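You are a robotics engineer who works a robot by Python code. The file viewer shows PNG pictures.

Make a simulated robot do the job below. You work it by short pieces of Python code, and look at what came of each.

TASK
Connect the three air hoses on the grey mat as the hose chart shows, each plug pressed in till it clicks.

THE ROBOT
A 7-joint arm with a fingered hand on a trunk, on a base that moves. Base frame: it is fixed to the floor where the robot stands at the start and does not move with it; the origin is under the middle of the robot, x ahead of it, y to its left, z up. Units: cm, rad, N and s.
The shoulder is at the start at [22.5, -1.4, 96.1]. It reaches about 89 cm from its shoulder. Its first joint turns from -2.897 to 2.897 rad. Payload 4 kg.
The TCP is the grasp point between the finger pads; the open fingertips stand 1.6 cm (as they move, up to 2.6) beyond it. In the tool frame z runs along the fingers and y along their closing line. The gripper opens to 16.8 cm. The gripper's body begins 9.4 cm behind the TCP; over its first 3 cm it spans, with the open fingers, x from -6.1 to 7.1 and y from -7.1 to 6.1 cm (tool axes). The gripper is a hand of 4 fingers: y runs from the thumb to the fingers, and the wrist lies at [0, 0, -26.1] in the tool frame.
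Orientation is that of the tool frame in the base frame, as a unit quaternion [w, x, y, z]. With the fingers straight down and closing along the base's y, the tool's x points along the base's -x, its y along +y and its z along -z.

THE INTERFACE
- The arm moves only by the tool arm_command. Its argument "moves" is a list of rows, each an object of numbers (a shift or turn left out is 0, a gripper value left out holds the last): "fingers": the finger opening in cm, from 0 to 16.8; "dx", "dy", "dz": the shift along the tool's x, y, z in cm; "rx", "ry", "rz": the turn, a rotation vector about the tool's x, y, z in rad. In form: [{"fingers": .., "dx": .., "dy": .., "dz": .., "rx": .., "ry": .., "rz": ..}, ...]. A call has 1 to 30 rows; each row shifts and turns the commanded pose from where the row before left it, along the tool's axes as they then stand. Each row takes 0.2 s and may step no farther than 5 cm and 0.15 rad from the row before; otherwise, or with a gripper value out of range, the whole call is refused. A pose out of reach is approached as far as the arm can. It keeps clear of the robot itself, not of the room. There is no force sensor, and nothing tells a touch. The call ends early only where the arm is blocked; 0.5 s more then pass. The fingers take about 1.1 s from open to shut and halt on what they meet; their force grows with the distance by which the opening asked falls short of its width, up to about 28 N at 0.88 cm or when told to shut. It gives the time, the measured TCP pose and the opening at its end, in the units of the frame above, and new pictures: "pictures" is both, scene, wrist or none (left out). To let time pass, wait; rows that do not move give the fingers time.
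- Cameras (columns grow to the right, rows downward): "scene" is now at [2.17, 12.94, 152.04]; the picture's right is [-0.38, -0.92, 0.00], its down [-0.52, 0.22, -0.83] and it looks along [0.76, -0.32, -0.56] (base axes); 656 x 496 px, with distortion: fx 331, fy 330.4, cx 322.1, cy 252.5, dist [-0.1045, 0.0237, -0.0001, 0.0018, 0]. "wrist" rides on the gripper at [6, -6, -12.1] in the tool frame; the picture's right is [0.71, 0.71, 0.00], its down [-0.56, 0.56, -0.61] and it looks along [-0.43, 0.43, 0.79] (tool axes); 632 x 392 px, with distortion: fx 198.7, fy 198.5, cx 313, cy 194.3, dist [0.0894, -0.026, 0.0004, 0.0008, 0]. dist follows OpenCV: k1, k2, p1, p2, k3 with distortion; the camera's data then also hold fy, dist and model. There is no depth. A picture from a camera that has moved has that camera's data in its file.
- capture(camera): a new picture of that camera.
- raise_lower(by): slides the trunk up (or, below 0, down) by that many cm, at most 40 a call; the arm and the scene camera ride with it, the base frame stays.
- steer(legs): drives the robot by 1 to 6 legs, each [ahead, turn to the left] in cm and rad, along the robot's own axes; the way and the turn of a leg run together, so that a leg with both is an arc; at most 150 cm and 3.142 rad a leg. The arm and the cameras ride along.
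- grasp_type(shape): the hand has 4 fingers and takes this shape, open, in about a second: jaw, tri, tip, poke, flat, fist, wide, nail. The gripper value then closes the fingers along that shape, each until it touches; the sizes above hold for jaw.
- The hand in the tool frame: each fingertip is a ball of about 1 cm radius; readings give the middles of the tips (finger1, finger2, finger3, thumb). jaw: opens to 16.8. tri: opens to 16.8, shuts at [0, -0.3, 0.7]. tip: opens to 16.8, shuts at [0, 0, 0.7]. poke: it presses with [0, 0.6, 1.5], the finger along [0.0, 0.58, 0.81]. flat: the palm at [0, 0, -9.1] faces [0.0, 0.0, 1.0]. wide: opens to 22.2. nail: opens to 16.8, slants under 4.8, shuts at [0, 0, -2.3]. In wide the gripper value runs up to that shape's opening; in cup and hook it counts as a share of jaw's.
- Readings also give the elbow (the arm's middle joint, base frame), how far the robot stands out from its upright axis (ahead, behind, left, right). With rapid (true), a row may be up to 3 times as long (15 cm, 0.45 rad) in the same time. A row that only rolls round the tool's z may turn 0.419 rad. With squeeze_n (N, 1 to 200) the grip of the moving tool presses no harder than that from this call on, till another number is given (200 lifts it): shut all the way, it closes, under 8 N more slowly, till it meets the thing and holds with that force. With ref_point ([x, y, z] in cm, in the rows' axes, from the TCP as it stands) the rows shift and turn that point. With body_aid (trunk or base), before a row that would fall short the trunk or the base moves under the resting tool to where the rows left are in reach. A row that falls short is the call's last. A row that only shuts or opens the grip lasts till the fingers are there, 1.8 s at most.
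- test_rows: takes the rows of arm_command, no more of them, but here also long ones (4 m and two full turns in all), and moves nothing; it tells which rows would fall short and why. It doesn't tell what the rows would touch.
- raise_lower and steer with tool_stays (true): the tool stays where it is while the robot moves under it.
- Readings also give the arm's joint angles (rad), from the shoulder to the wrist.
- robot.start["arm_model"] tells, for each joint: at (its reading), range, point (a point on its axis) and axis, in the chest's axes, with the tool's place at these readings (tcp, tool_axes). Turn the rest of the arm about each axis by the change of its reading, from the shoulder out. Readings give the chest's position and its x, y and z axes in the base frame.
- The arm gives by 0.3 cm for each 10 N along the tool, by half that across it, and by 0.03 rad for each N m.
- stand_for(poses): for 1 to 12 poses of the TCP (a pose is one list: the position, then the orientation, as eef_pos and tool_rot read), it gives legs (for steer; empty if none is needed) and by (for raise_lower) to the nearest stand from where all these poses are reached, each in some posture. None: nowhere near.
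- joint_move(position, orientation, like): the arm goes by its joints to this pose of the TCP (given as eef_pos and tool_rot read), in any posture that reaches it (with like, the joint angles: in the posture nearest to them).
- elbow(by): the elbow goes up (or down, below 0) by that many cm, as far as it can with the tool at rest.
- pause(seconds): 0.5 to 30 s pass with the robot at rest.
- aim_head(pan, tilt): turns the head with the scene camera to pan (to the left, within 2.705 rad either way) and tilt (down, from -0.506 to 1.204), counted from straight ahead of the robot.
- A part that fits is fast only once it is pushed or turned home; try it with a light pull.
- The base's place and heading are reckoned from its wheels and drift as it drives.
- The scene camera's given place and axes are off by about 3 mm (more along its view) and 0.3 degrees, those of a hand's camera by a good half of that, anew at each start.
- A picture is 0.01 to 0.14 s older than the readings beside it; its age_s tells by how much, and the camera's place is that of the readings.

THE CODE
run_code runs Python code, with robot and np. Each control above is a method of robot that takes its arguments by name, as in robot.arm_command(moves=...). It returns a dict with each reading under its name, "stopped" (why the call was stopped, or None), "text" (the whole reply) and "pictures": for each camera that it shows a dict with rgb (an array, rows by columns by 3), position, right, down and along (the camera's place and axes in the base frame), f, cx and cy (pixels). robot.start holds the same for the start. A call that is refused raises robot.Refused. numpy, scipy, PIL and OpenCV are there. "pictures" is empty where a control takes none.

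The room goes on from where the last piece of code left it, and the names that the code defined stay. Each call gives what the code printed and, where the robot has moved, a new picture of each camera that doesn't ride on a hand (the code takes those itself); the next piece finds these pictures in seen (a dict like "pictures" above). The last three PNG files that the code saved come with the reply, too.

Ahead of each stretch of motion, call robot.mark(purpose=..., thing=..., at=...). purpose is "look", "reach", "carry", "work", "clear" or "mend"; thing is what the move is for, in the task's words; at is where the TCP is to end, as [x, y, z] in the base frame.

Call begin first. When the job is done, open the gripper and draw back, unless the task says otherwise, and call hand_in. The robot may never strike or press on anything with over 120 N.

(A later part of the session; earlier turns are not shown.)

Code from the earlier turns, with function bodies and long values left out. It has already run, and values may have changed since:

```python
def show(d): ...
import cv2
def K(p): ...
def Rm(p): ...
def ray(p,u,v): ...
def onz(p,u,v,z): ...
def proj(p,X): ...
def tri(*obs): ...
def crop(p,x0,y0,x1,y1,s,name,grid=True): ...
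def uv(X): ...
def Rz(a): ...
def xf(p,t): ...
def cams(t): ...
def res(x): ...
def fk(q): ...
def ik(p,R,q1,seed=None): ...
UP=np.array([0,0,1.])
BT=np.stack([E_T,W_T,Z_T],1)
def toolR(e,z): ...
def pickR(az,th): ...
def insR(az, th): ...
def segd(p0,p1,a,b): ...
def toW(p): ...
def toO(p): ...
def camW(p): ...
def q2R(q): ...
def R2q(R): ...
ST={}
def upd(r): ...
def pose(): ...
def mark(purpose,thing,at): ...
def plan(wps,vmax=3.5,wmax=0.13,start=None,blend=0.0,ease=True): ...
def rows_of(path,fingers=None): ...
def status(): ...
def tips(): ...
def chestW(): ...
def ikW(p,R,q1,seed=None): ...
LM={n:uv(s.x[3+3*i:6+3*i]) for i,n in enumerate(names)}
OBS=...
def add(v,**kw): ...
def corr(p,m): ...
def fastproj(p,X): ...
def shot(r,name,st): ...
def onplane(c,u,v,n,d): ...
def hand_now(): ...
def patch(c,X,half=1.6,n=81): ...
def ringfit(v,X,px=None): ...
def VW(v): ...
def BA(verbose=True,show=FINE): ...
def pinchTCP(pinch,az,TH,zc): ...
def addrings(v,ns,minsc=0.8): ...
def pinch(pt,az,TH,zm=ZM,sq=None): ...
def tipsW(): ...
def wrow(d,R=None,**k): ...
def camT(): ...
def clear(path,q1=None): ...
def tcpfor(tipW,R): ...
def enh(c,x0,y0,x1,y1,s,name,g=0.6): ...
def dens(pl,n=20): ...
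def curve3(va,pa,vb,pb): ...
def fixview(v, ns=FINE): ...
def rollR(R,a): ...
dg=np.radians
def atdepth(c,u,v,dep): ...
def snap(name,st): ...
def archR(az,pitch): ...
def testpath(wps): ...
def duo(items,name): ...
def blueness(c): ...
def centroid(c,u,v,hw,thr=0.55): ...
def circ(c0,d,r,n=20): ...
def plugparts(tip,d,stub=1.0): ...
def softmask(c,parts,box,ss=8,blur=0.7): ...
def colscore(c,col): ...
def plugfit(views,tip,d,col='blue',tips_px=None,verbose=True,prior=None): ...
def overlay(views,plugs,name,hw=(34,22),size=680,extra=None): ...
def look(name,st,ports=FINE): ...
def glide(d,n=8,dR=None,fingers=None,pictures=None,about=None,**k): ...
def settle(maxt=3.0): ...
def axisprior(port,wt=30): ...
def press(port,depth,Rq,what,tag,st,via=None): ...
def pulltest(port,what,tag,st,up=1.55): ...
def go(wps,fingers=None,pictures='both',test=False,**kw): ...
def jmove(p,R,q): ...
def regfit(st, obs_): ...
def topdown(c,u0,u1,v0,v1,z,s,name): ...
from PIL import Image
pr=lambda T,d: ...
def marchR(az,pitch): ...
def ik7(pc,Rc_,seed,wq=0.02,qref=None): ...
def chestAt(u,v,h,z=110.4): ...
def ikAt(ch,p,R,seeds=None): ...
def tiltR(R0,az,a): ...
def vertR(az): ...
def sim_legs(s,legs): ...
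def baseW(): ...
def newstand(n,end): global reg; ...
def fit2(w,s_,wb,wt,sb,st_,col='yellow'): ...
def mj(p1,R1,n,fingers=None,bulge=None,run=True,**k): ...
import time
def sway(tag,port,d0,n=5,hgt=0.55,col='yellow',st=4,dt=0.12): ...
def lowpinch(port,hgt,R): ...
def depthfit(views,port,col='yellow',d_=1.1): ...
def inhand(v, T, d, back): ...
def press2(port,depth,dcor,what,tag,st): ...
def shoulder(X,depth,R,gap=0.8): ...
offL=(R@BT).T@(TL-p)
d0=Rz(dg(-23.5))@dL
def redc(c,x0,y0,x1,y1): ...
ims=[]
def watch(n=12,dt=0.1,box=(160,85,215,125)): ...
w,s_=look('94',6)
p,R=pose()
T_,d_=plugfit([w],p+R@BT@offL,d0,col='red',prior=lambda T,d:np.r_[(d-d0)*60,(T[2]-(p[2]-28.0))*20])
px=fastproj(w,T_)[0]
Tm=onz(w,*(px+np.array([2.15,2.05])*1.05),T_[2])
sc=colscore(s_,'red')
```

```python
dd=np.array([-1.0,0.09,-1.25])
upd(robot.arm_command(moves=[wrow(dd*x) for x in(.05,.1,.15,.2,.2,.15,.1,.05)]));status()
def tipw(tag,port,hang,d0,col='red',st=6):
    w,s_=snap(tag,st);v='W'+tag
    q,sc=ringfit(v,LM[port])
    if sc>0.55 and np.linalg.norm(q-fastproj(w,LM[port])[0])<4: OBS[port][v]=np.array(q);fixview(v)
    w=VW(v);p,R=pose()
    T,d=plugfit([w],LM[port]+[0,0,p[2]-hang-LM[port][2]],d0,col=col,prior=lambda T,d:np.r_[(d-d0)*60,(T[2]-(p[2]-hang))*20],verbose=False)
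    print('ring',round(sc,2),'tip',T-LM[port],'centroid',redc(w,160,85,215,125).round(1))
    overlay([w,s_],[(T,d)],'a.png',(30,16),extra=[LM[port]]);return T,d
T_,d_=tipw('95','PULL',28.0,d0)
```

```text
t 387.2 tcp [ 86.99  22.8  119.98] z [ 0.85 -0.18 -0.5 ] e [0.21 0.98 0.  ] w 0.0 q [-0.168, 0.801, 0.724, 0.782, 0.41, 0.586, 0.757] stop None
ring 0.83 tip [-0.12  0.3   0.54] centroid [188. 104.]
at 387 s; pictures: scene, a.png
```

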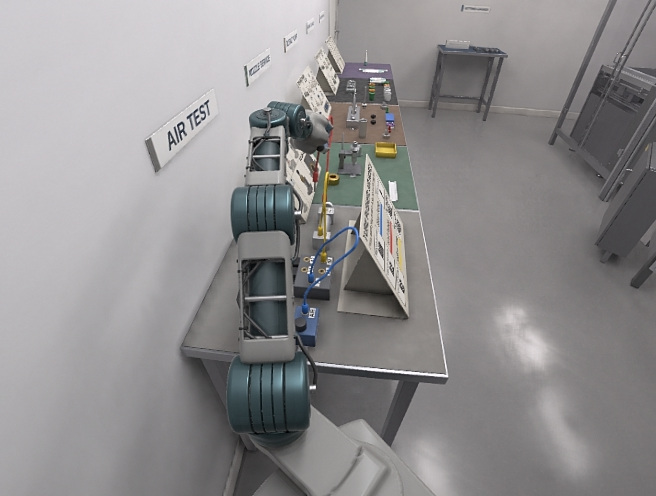

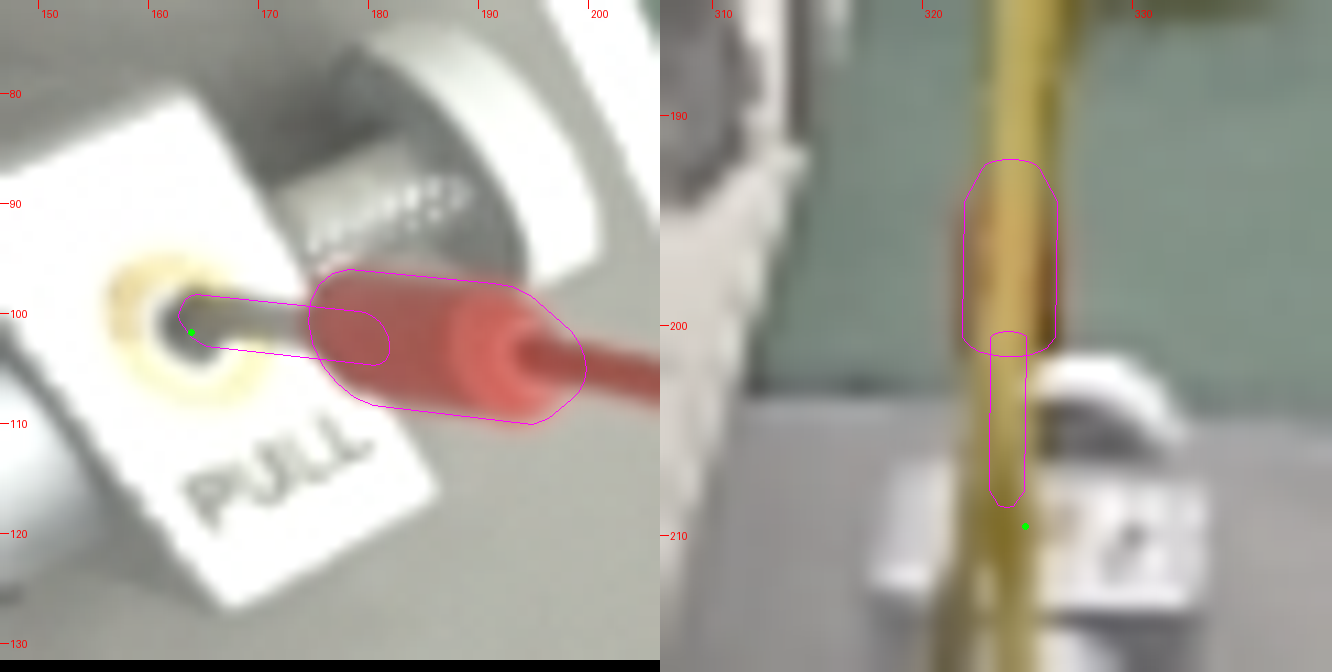

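```python
T_,d_=tipw('96','PULL',28.0,d0)
```

```text
ring 0.88 tip [ 0.09 -0.36  0.54] centroid [192.  107.9]
at 388 s; pictures: a.png
```

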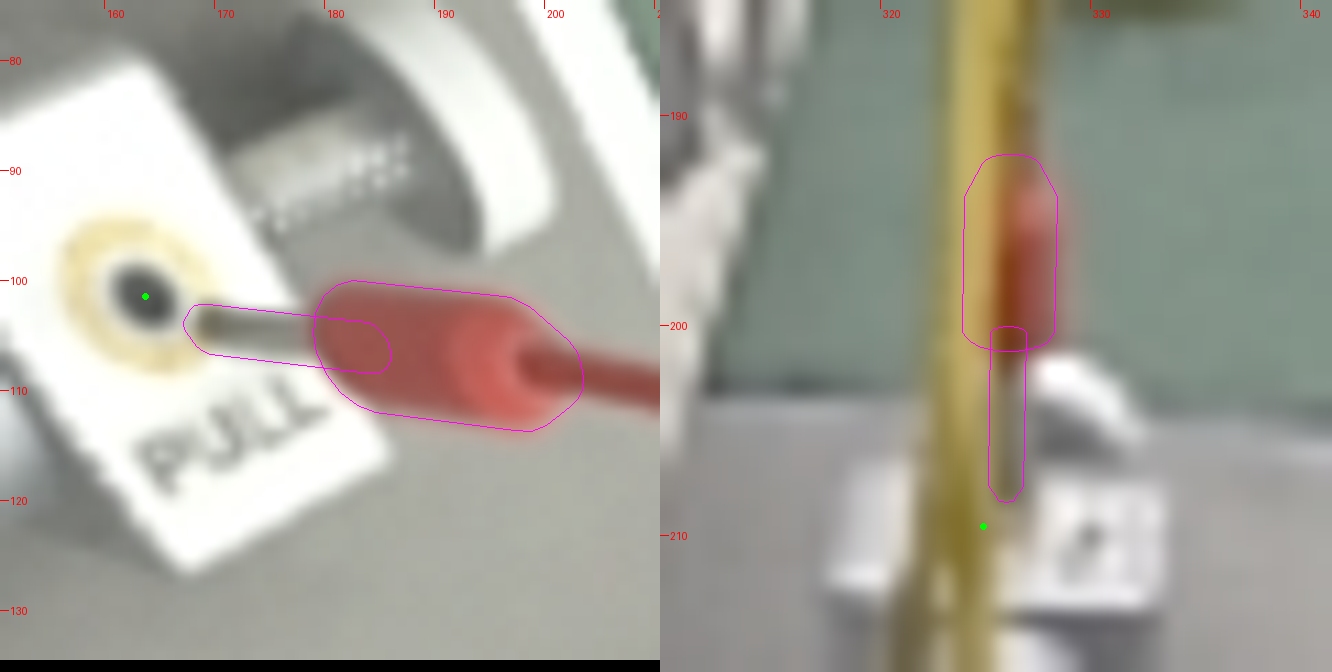

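```python
mark('carry','red hose plug into PULL',pose()[0]+[0,0,-2])
rows=[wrow([-0.02,0.012,-0.09]) for _ in range(3)]+[wrow([0,0,-0.1]) for _ in range(6)]+[wrow([0,0,-z]) for z in(0.2,0.3,0.3,0.2)]
upd(robot.arm_command(moves=rows));status()
w,s_=look('97',6)
TL,dL2=plugfit([w],LM['PULL']+[0,0,-0.7],d0,col='red',prior=axisprior(LM['PULL']))
overlay([w,s_],[(TL,dL2)],'a.png',(30,16),extra=[LM['PULL']]);print(TL-LM['PULL'])
```

```text
t 390.8 tcp [ 86.95  22.79 118.02] z [ 0.85 -0.18 -0.5 ] e [0.21 0.98 0.  ] w 0.0 q [-0.206, 0.85, 0.733, 0.834, 0.384, 0.531, 0.787] stop None
rings [[], ['A1', 'A2', 'B1']]
tip [92.8  21.9  90.51] dir [-0.11  0.03 -0.99] lean 6.8
[-0.11  0.02 -0.93]
at 391 s; pictures: scene, a.png
```

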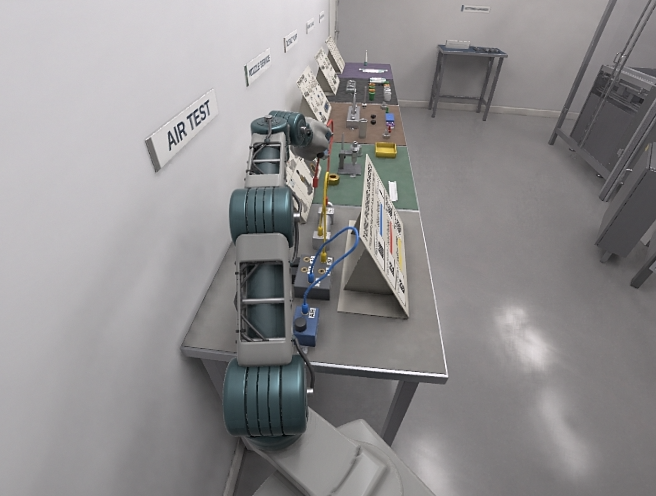

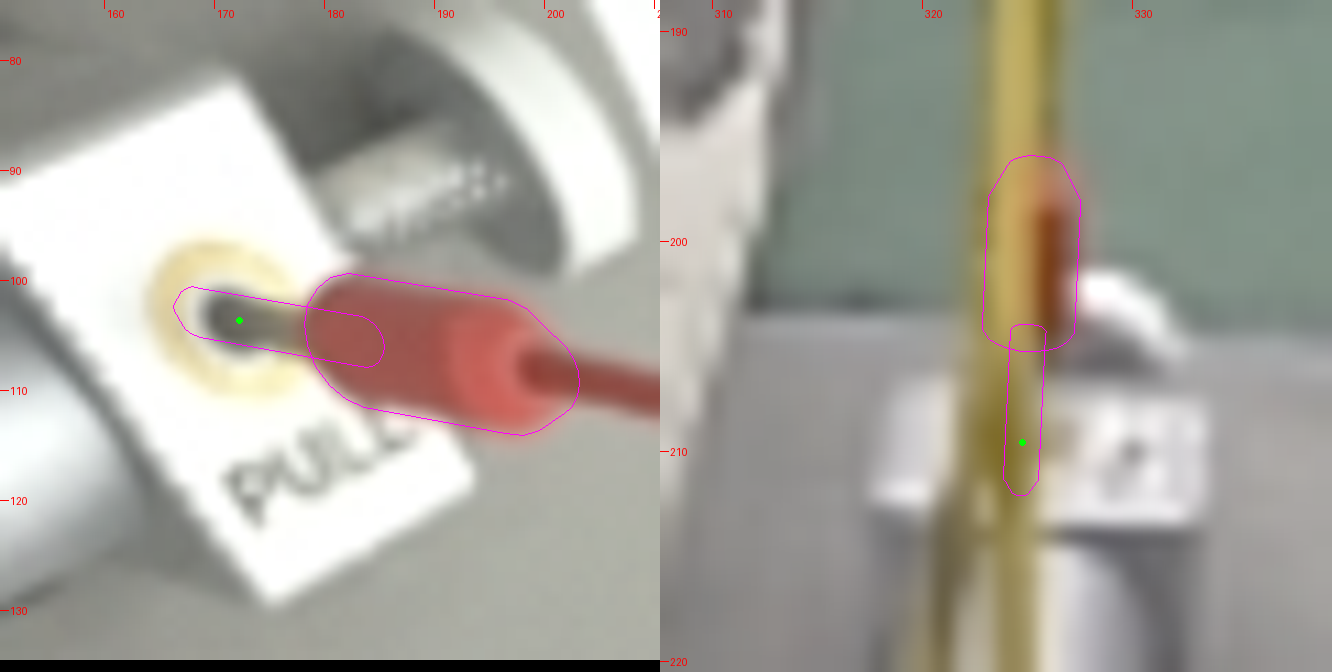

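```python
R2=marchR(dg(-22),dg(14));offS2=np.array([-0.2,-15.35,0.95])
p2=LM['A2']+[0,0,2.2]-R2@BT@offS2;print(p2)
mark('carry','red hose plug to A2',p2-[0,0,3])
mj(p2,R2,16,bulge=[0.5,2.5,-0.5])
```

```text
[ 69.53  23.58 108.7 ]
t 394.5 tcp [ 69.58  23.56 108.85] z [ 0.9  -0.36 -0.24] e [ 0.37  0.93 -0.  ] w 0.0 q [-1.0, 1.491, 0.679, 1.553, 0.716, -0.265, 1.213] stop None
at 394 s; pictures: scene
```

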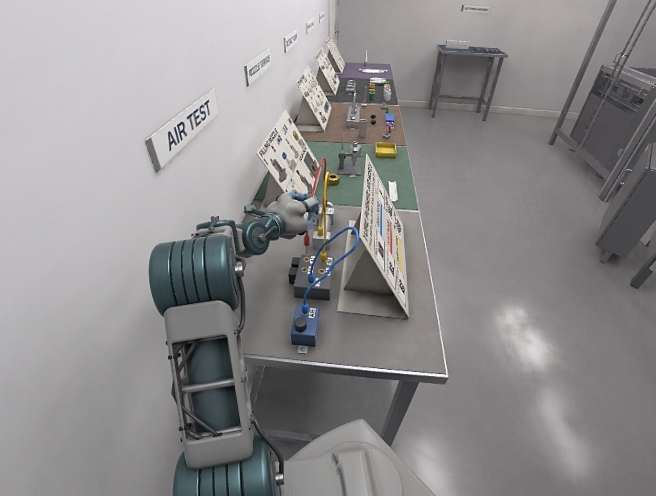

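```python
w,s_=look('98',6)
p,R=pose();d1=R@BT@np.array([0,-0.995,0.09])
TS,dS=plugfit([w,s_],p+R@BT@offS2,d1,col='red')
overlay([w,s_],[(TS,dS)],'a.png',(60,26),extra=[LM['A2']]);print(TS-LM['A2'])
Image.fromarray(w['rgb']).resize((1264,784),Image.LANCZOS).save('b.png')
enh(s_,250,140,400,320,6,'c.png',0.9)
```

```text
rings [['A1', 'A2', 'B1'], ['A1', 'A2', 'B1']]
tip [66.8  24.38 93.66] dir [-0.19  0.03 -0.98] lean 10.8
[-0.07 -0.06  2.29]
at 395 s; pictures: a.png, b.png, c.png
```

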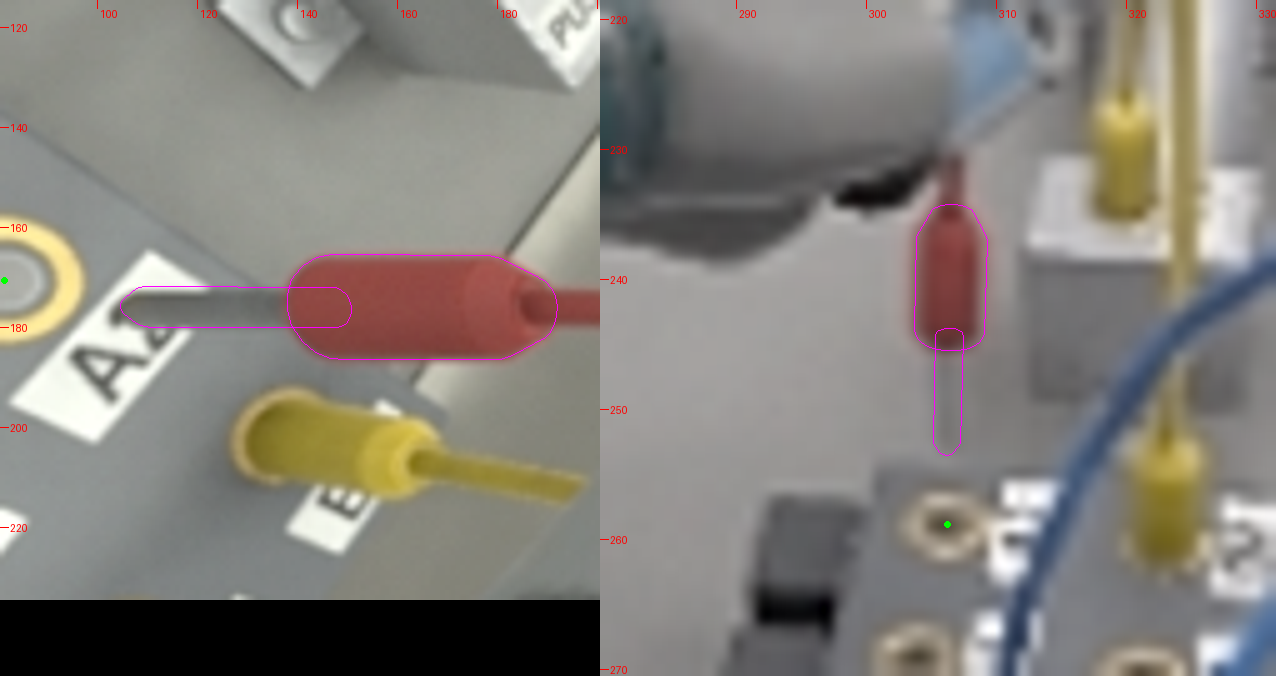

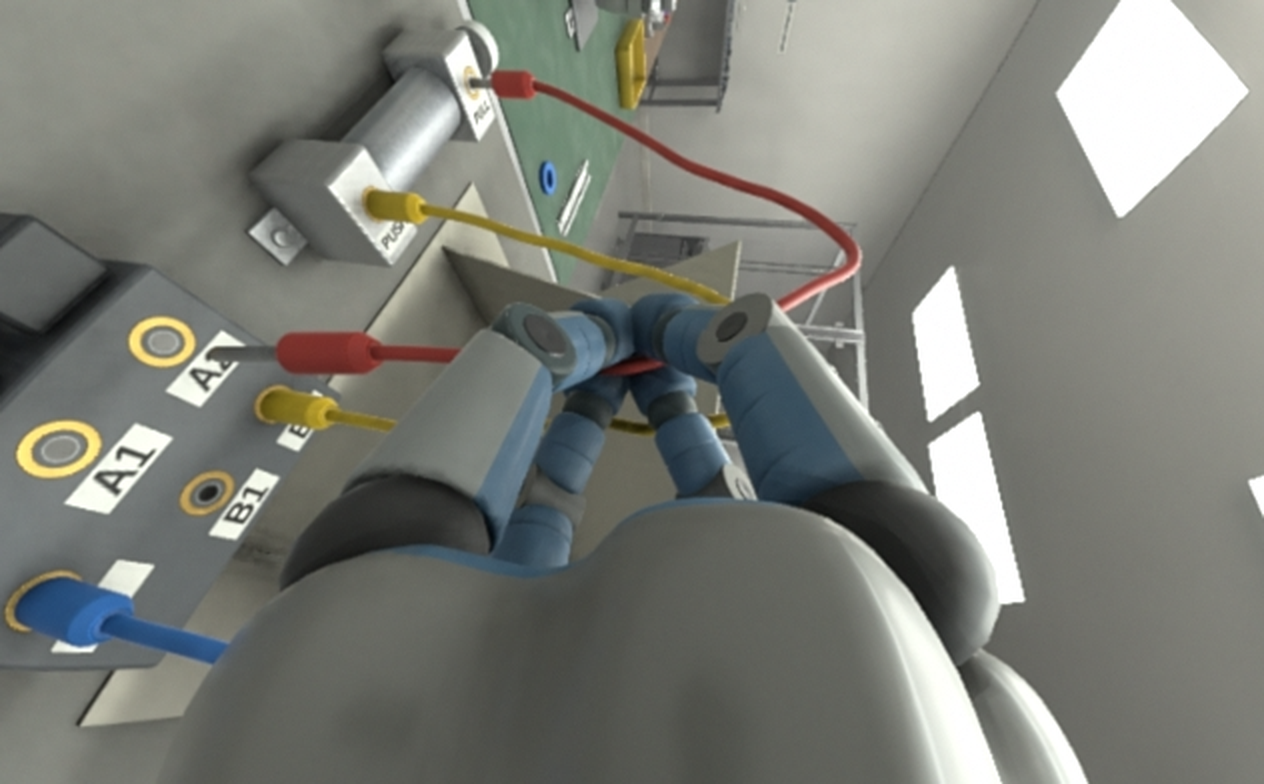

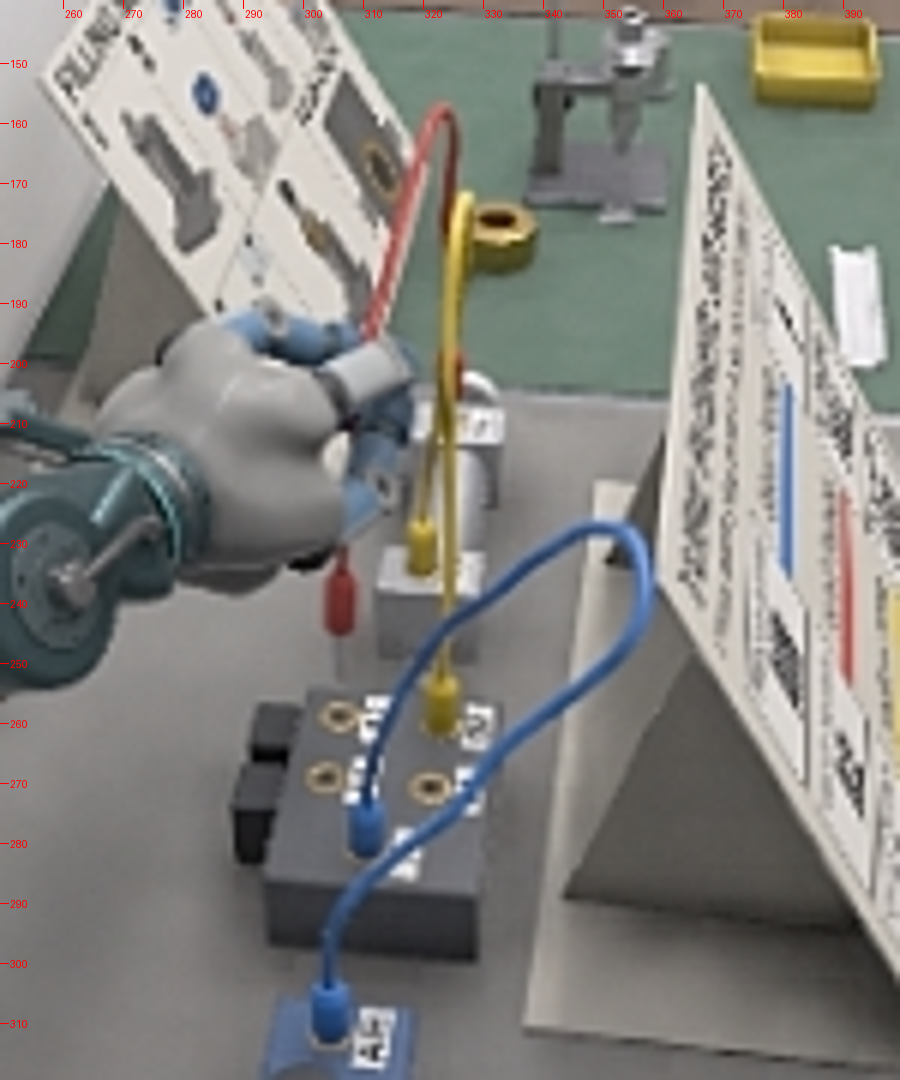

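```python
h_=np.array([0.98,-0.17,0])
mark('carry','red hose plug into A2',pose()[0]-2.4*h_-[0,0,3.7])
rows=[wrow([0.025,0.02,-z]) for z in(0.35,0.75,0.7)]+[wrow(-b*h_-[0,0,z]) for b,z in((0,.45),(0,.35),(0.15,.25),(0.45,.15),(0.65,.1),(0.6,.15),(0.4,.2),(0.15,.2))]
upd(robot.arm_command(moves=rows));status()
w,s_=look('99',6)
TS,dS=plugfit([w,s_],LM['A2']+[0,0,-1],-UP,col='red',prior=axisprior(LM['A2']))
overlay([w,s_],[(TS,dS)],'a.png',(60,20),extra=[LM['A2']]);print(TS-LM['A2'])
Image.fromarray(w['rgb']).resize((1264,784),Image.LANCZOS).save('b.png')
```

```text
t 397.4 tcp [ 67.14  23.86 105.46] z [ 0.9  -0.36 -0.24] e [ 0.37  0.93 -0.  ] w 0.0 q [-1.086, 1.541, 0.731, 1.604, 0.771, -0.33, 1.306] stop None
rings [['A1', 'A2', 'B1'], ['A1', 'B1']]
tip [66.87 24.44 90.14] dir [ 0.   -0.01 -1.  ] lean 0.6
[ 0.01 -0.01 -1.24]
at 397 s; pictures: scene, a.png, b.png
```

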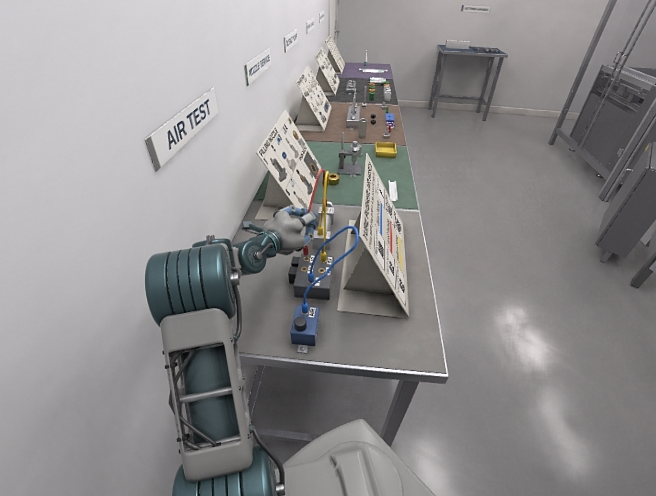

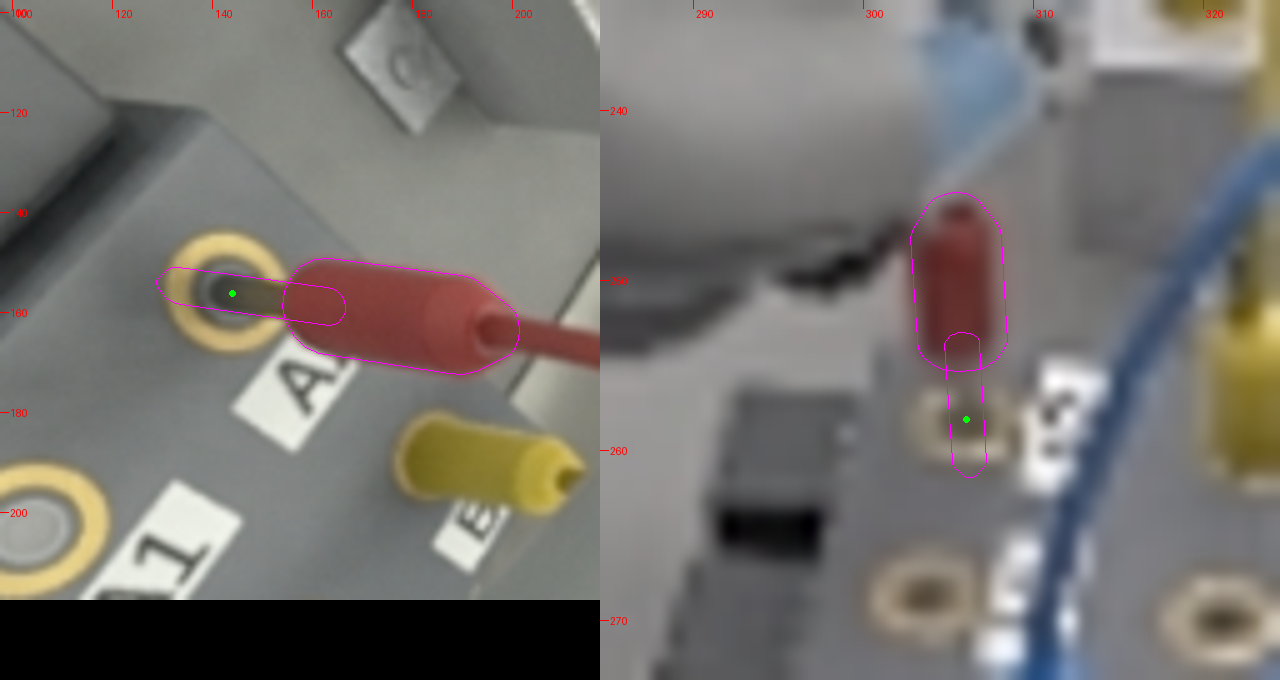

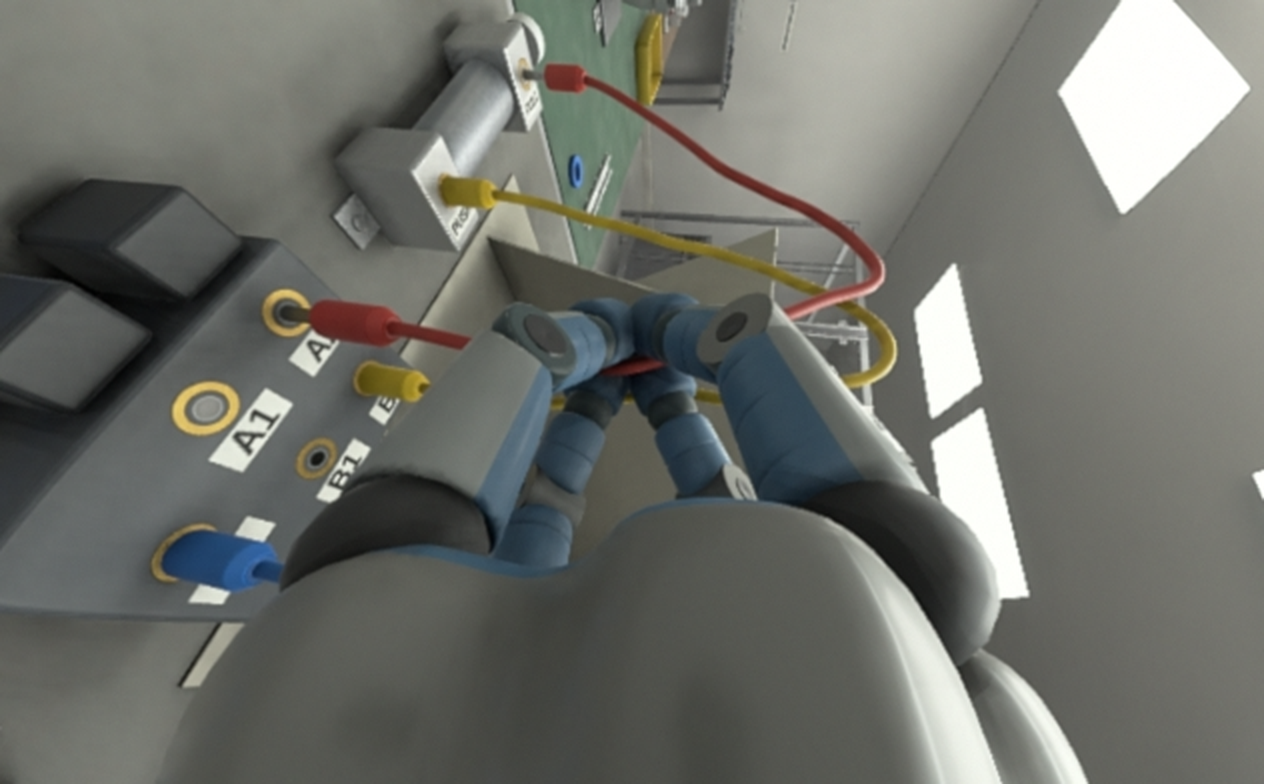

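```python
hh,Xr=inhand('W99',TS,dS,6.8);print(Xr)
RqA=marchR(dg(-45),dg(46));psA=shoulder(Xr,1.2,RqA,gap=0.8)
Rv=marchR(dg(-36),dg(34))
via=[(shoulder(Xr,1.2,Rv,gap=4.5),Rv),(psA+[0,0,1.0],RqA),(psA,RqA)]
q=np.array(ST['joint angles']);o,Rb=chestW()
for p,R_ in via+[(psA-[0,0,3.2],RqA)]:
    q,e,m=ik7(Rb.T@(p-o),Rb.T@R_,q);print(p,q.round(2),round(e,2),round(m,2),(fk(q)[2]@Rb.T+o)[[1,3,4,5]].round(0).tolist())
mark('reach','red hose plug in A2',psA)
rows=rows_of(plan(via,vmax=1.6,wmax=0.11,blend=0.8),3.2);tx=robot.test_rows(moves=rows)['text'];print(len(rows),tx[:60]);assert tx.startswith('every')
upd(robot.arm_command(moves=rows));status();print(pose()[0]-psA)
w,s_=look('100',6)
Image.fromarray(w['rgb']).resize((1264,784),Image.LANCZOS).save('b.png')
enh(s_,250,140,400,320,6,'c.png',0.9)
overlay([w,s_],[(TS,dS)],'a.png',(60,20),extra=[LM['A2']])
```

```text
[66.88 24.52 96.91]
[ 66.99  24.44 102.04] [-0.87  1.27  0.75  1.36  0.84  0.27  1.27] 0.0 0.63 [[6.0, 24.0, 102.0], [25.0, 32.0, 127.0], [43.0, 41.0, 119.0], [49.0, 37.0, 117.0]]
[67.17 24.23 99.28] [-0.68  1.1   0.81  1.2   0.87  0.57  1.27] 0.0 0.6 [[9.0, 24.0, 102.0], [29.0, 33.0, 126.0], [48.0, 41.0, 120.0], [54.0, 37.0, 118.0]]
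[67.17 24.23 98.28] [-0.69  1.11  0.82  1.21  0.86  0.55  1.29] 0.0 0.61 [[9.0, 24.0, 102.0], [29.0, 33.0, 125.0], [48.0, 41.0, 119.0], [54.0, 37.0, 117.0]]
[67.17 24.23 95.08] [-0.71  1.14  0.88  1.23  0.82  0.5   1.35] 0.0 0.65 [[9.0, 24.0, 102.0], [30.0, 33.0, 124.0], [48.0, 40.0, 116.0], [54.0, 37.0, 114.0]]
9 every row is in reach
fingertips at the last pose, as now be
t 399.6 tcp [67.27 24.29 97.95] z [ 0.49 -0.49 -0.72] e [ 0.71  0.71 -0.  ] w 3.11 q [-0.689, 1.107, 0.829, 1.211, 0.859, 0.553, 1.293] stop None
[ 0.09  0.06 -0.33]
rings [[], ['B1']]
at 400 s; pictures: scene, b.png, c.png, a.png
```

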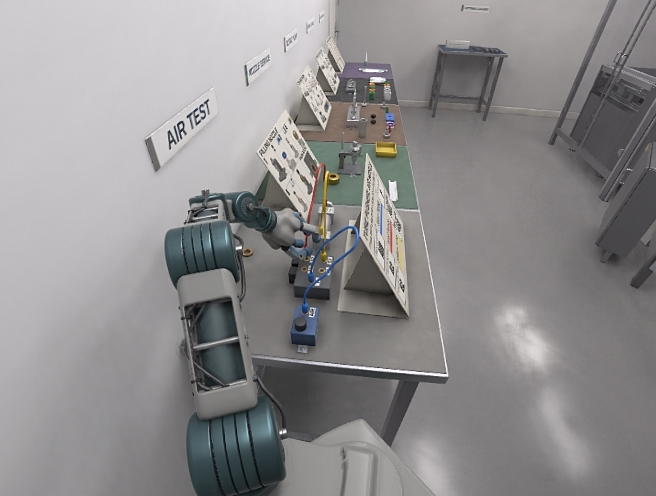

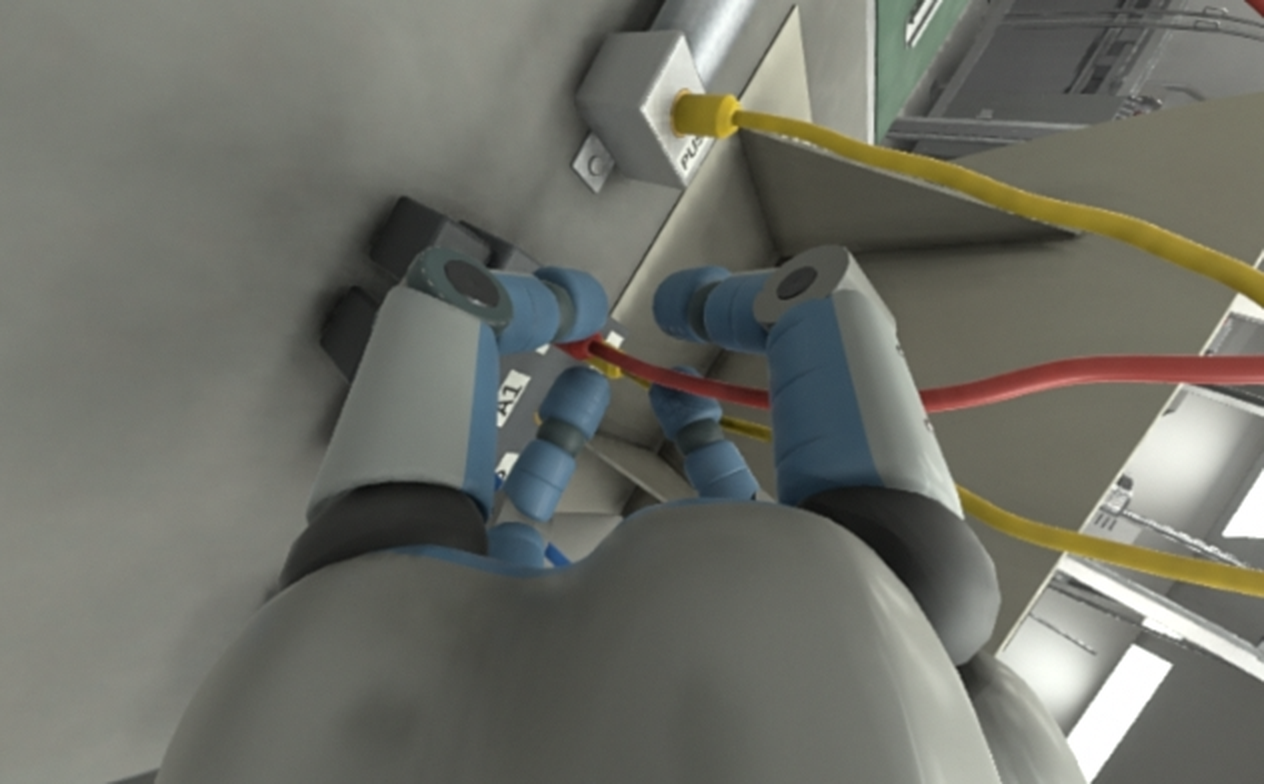

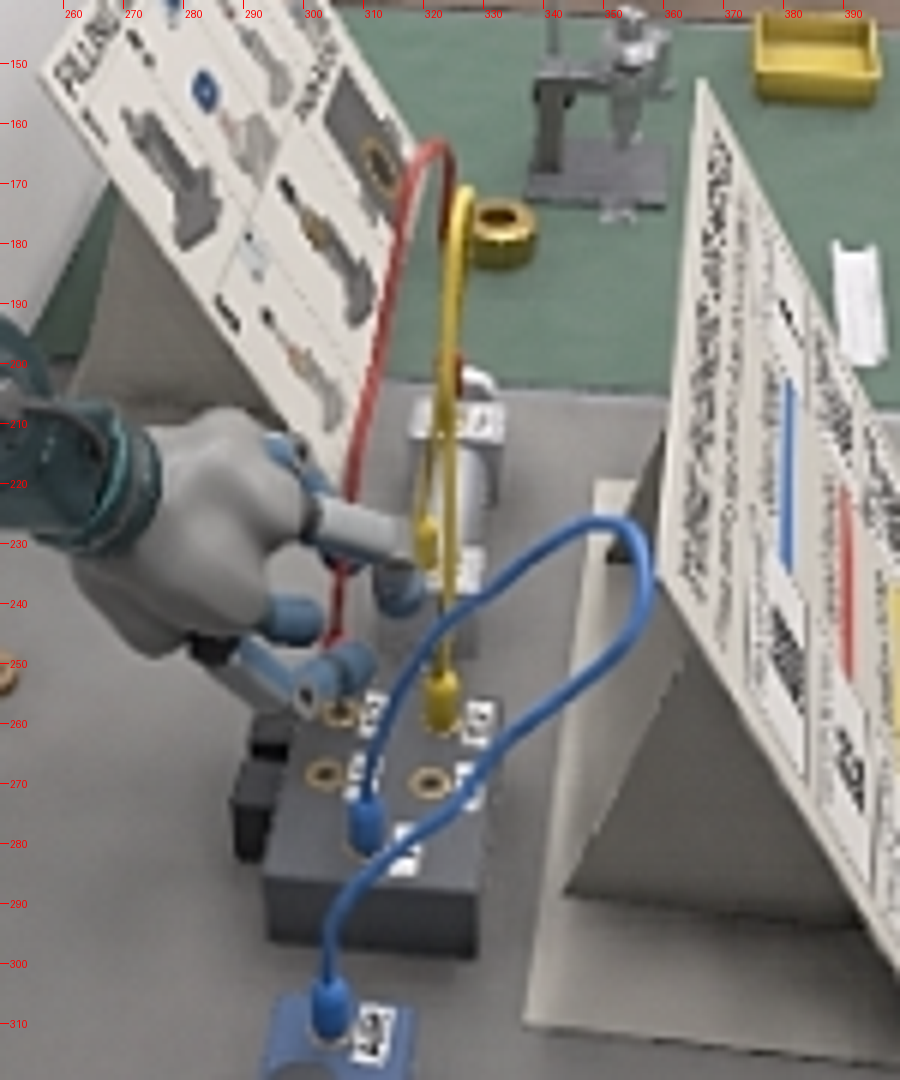

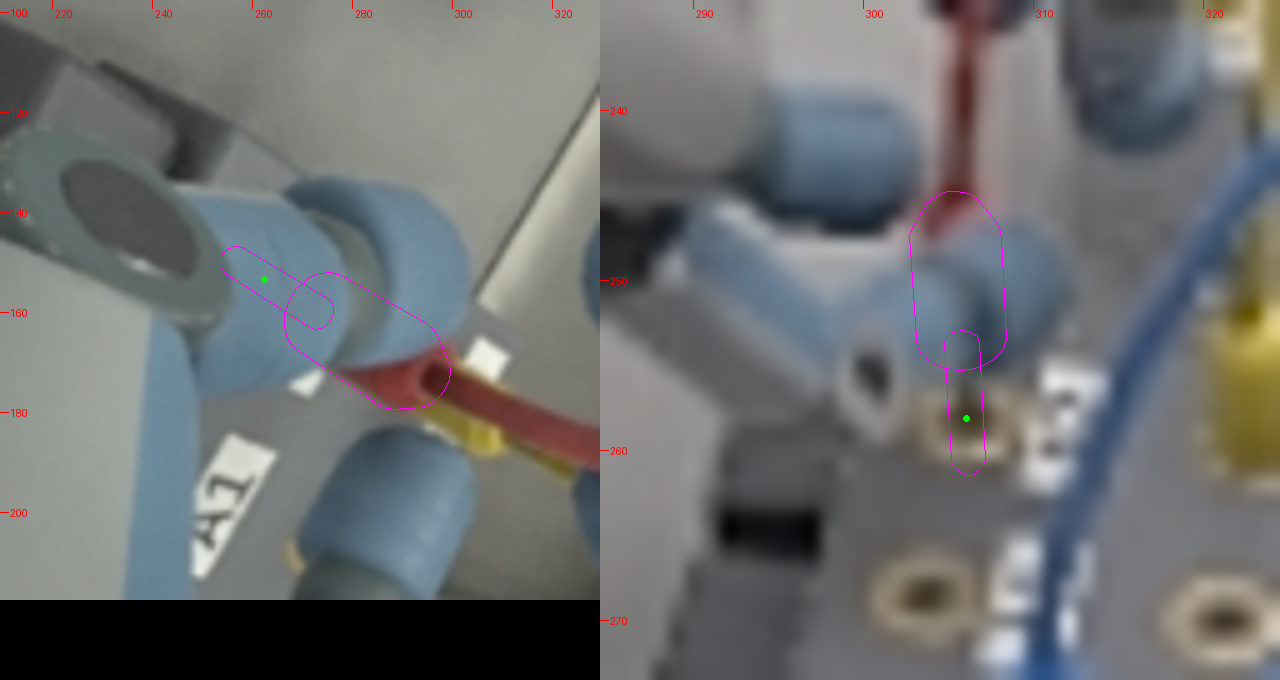

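```python
upd(robot.arm_command(moves=[wrow([0,0,0.3]),{'fingers':0},{}],squeeze_n=28));status();print(tips(),tipsW())
w,s_=look('101',6)
overlay([w,s_],[(TS,dS)],'b.png',(60,20),extra=[LM['A2']])
tw=tipsW();mid=(tw[2]+tw[3])/2;print(mid)
assert np.linalg.norm(mid[:2]-Xr[:2])<0.5
p0=pose()[0];L=mid[2]-95.2+1.35
mark('work','red hose plug in A2',p0-[0,0,L-1])
f=np.array([.08,.17,.19,.18,.15,.11,.07,.05]);upd(robot.arm_command(moves=[wrow([0,0,-L*x]) for x in f]));status();print('asked',L,'moved',pose()[0]-p0,tips(),tipsW())
w,s_=look('102',6)
overlay([w,s_],[(LM['A2']+[0,0,-3.0],-UP)],'a.png',(60,20),extra=[LM['A2']])
```

```text
t 401.2 tcp [67.29 24.43 98.26] z [ 0.49 -0.49 -0.72] e [ 0.71  0.71 -0.  ] w 0.05 q [-0.686, 1.103, 0.824, 1.208, 0.864, 0.559, 1.286] stop None
[[ 0.7   0.83  0.89]
 [-0.7   0.63  0.95]
 [-1.19 -1.12  0.85]
 [ 1.03 -1.    0.77]] [[68.64 24.06 98.19]
 [67.58 23.14 98.02]
 [66.3  23.73 96.88]
 [67.88 25.28 97.01]]
rings [[], ['B1']]
[67.09 24.5  96.94]
t 403.2 tcp [67.05 24.41 96.2 ] z [ 0.49 -0.49 -0.72] e [0.71 0.71 0.  ] w 0.06 q [-0.702, 1.126, 0.859, 1.229, 0.829, 0.517, 1.342] stop None
asked 3.0934360986603253 moved [-0.24 -0.02 -2.06] [[ 0.64  0.69  0.86]
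 [-0.52  0.52  0.89]
 [-0.83 -0.86  0.7 ]
 [ 0.83 -0.86  0.71]] [[68.28 24.08 96.07]
 [67.39 23.35 95.92]
 [66.37 23.92 95.09]
 [67.56 25.08 95.1 ]]
rings [[], ['B1']]
at 403 s; pictures: scene, b.png, a.png
```

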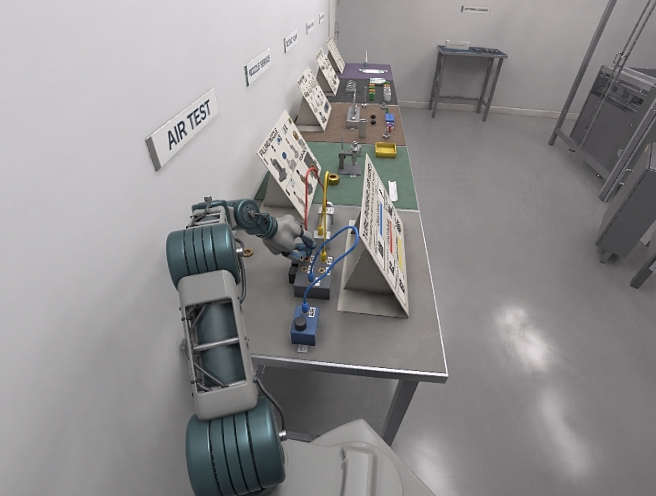

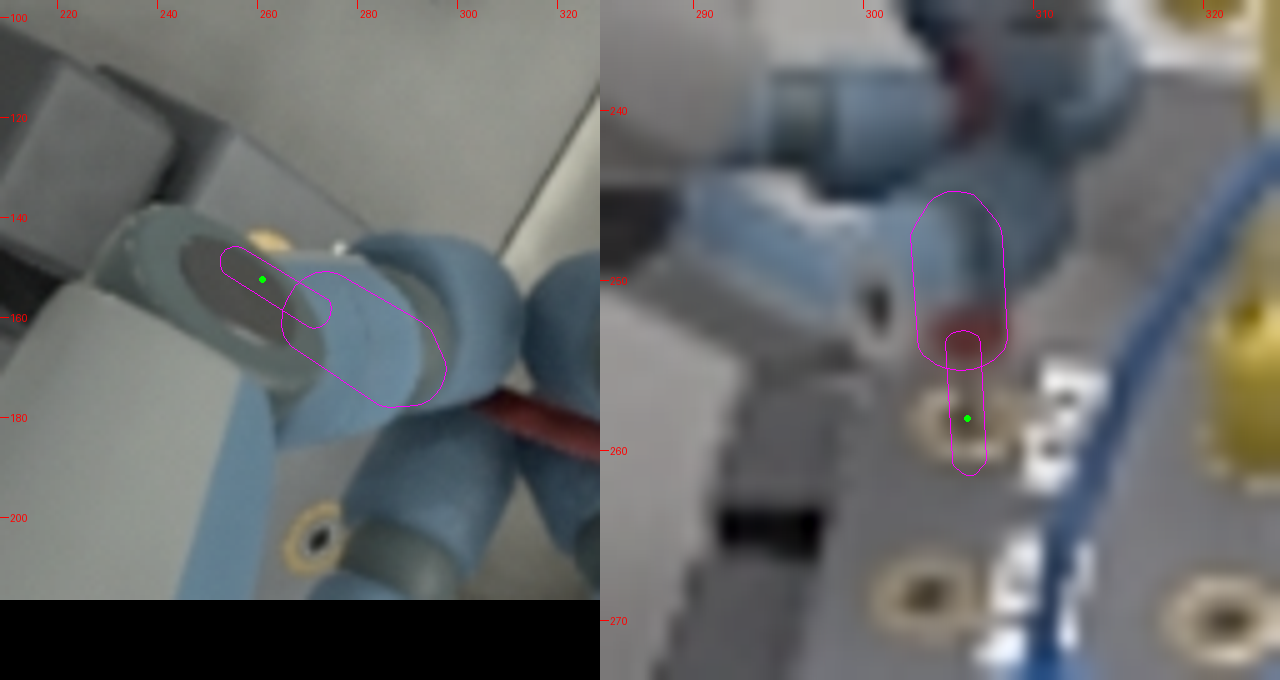

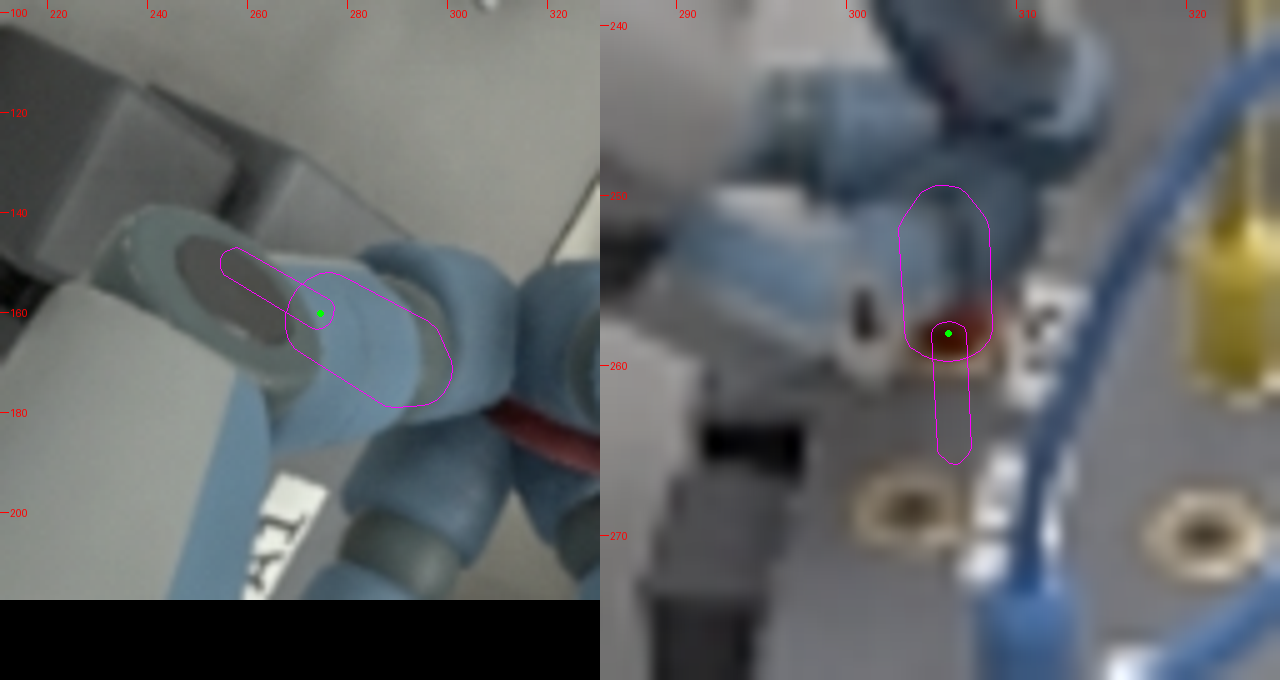

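```python
print(status())
```

```text
t 403.2 tcp [67.05 24.41 96.2 ] z [ 0.49 -0.49 -0.72] e [0.71 0.71 0.  ] w 0.06 q [-0.702, 1.126, 0.859, 1.229, 0.829, 0.517, 1.342] stop None
None
at 403 s; pictures: none, as the robot has not moved
```

```python
pulltest('A2','red hose plug in A2','103',6,up=1.6)
print(tipsW())
Image.fromarray(VW('W103')['rgb']).resize((1264,784),Image.LANCZOS).save('w.png')
```

```text
t 404.1 tcp [67.14 24.57 96.51] z [ 0.48 -0.49 -0.73] e [ 0.71  0.71 -0.01] w 0.05 q [-0.689, 1.112, 0.846, 1.225, 0.834, 0.539, 1.321] stop None
asked 1.6 moved [0.09 0.16 0.31]
rings [[], ['A1', 'B1']]
[[68.36 24.25 96.35]
 [67.47 23.51 96.22]
 [66.28 23.98 95.38]
 [67.62 25.25 95.4 ]]
at 404 s; pictures: scene, a.png, w.png
```

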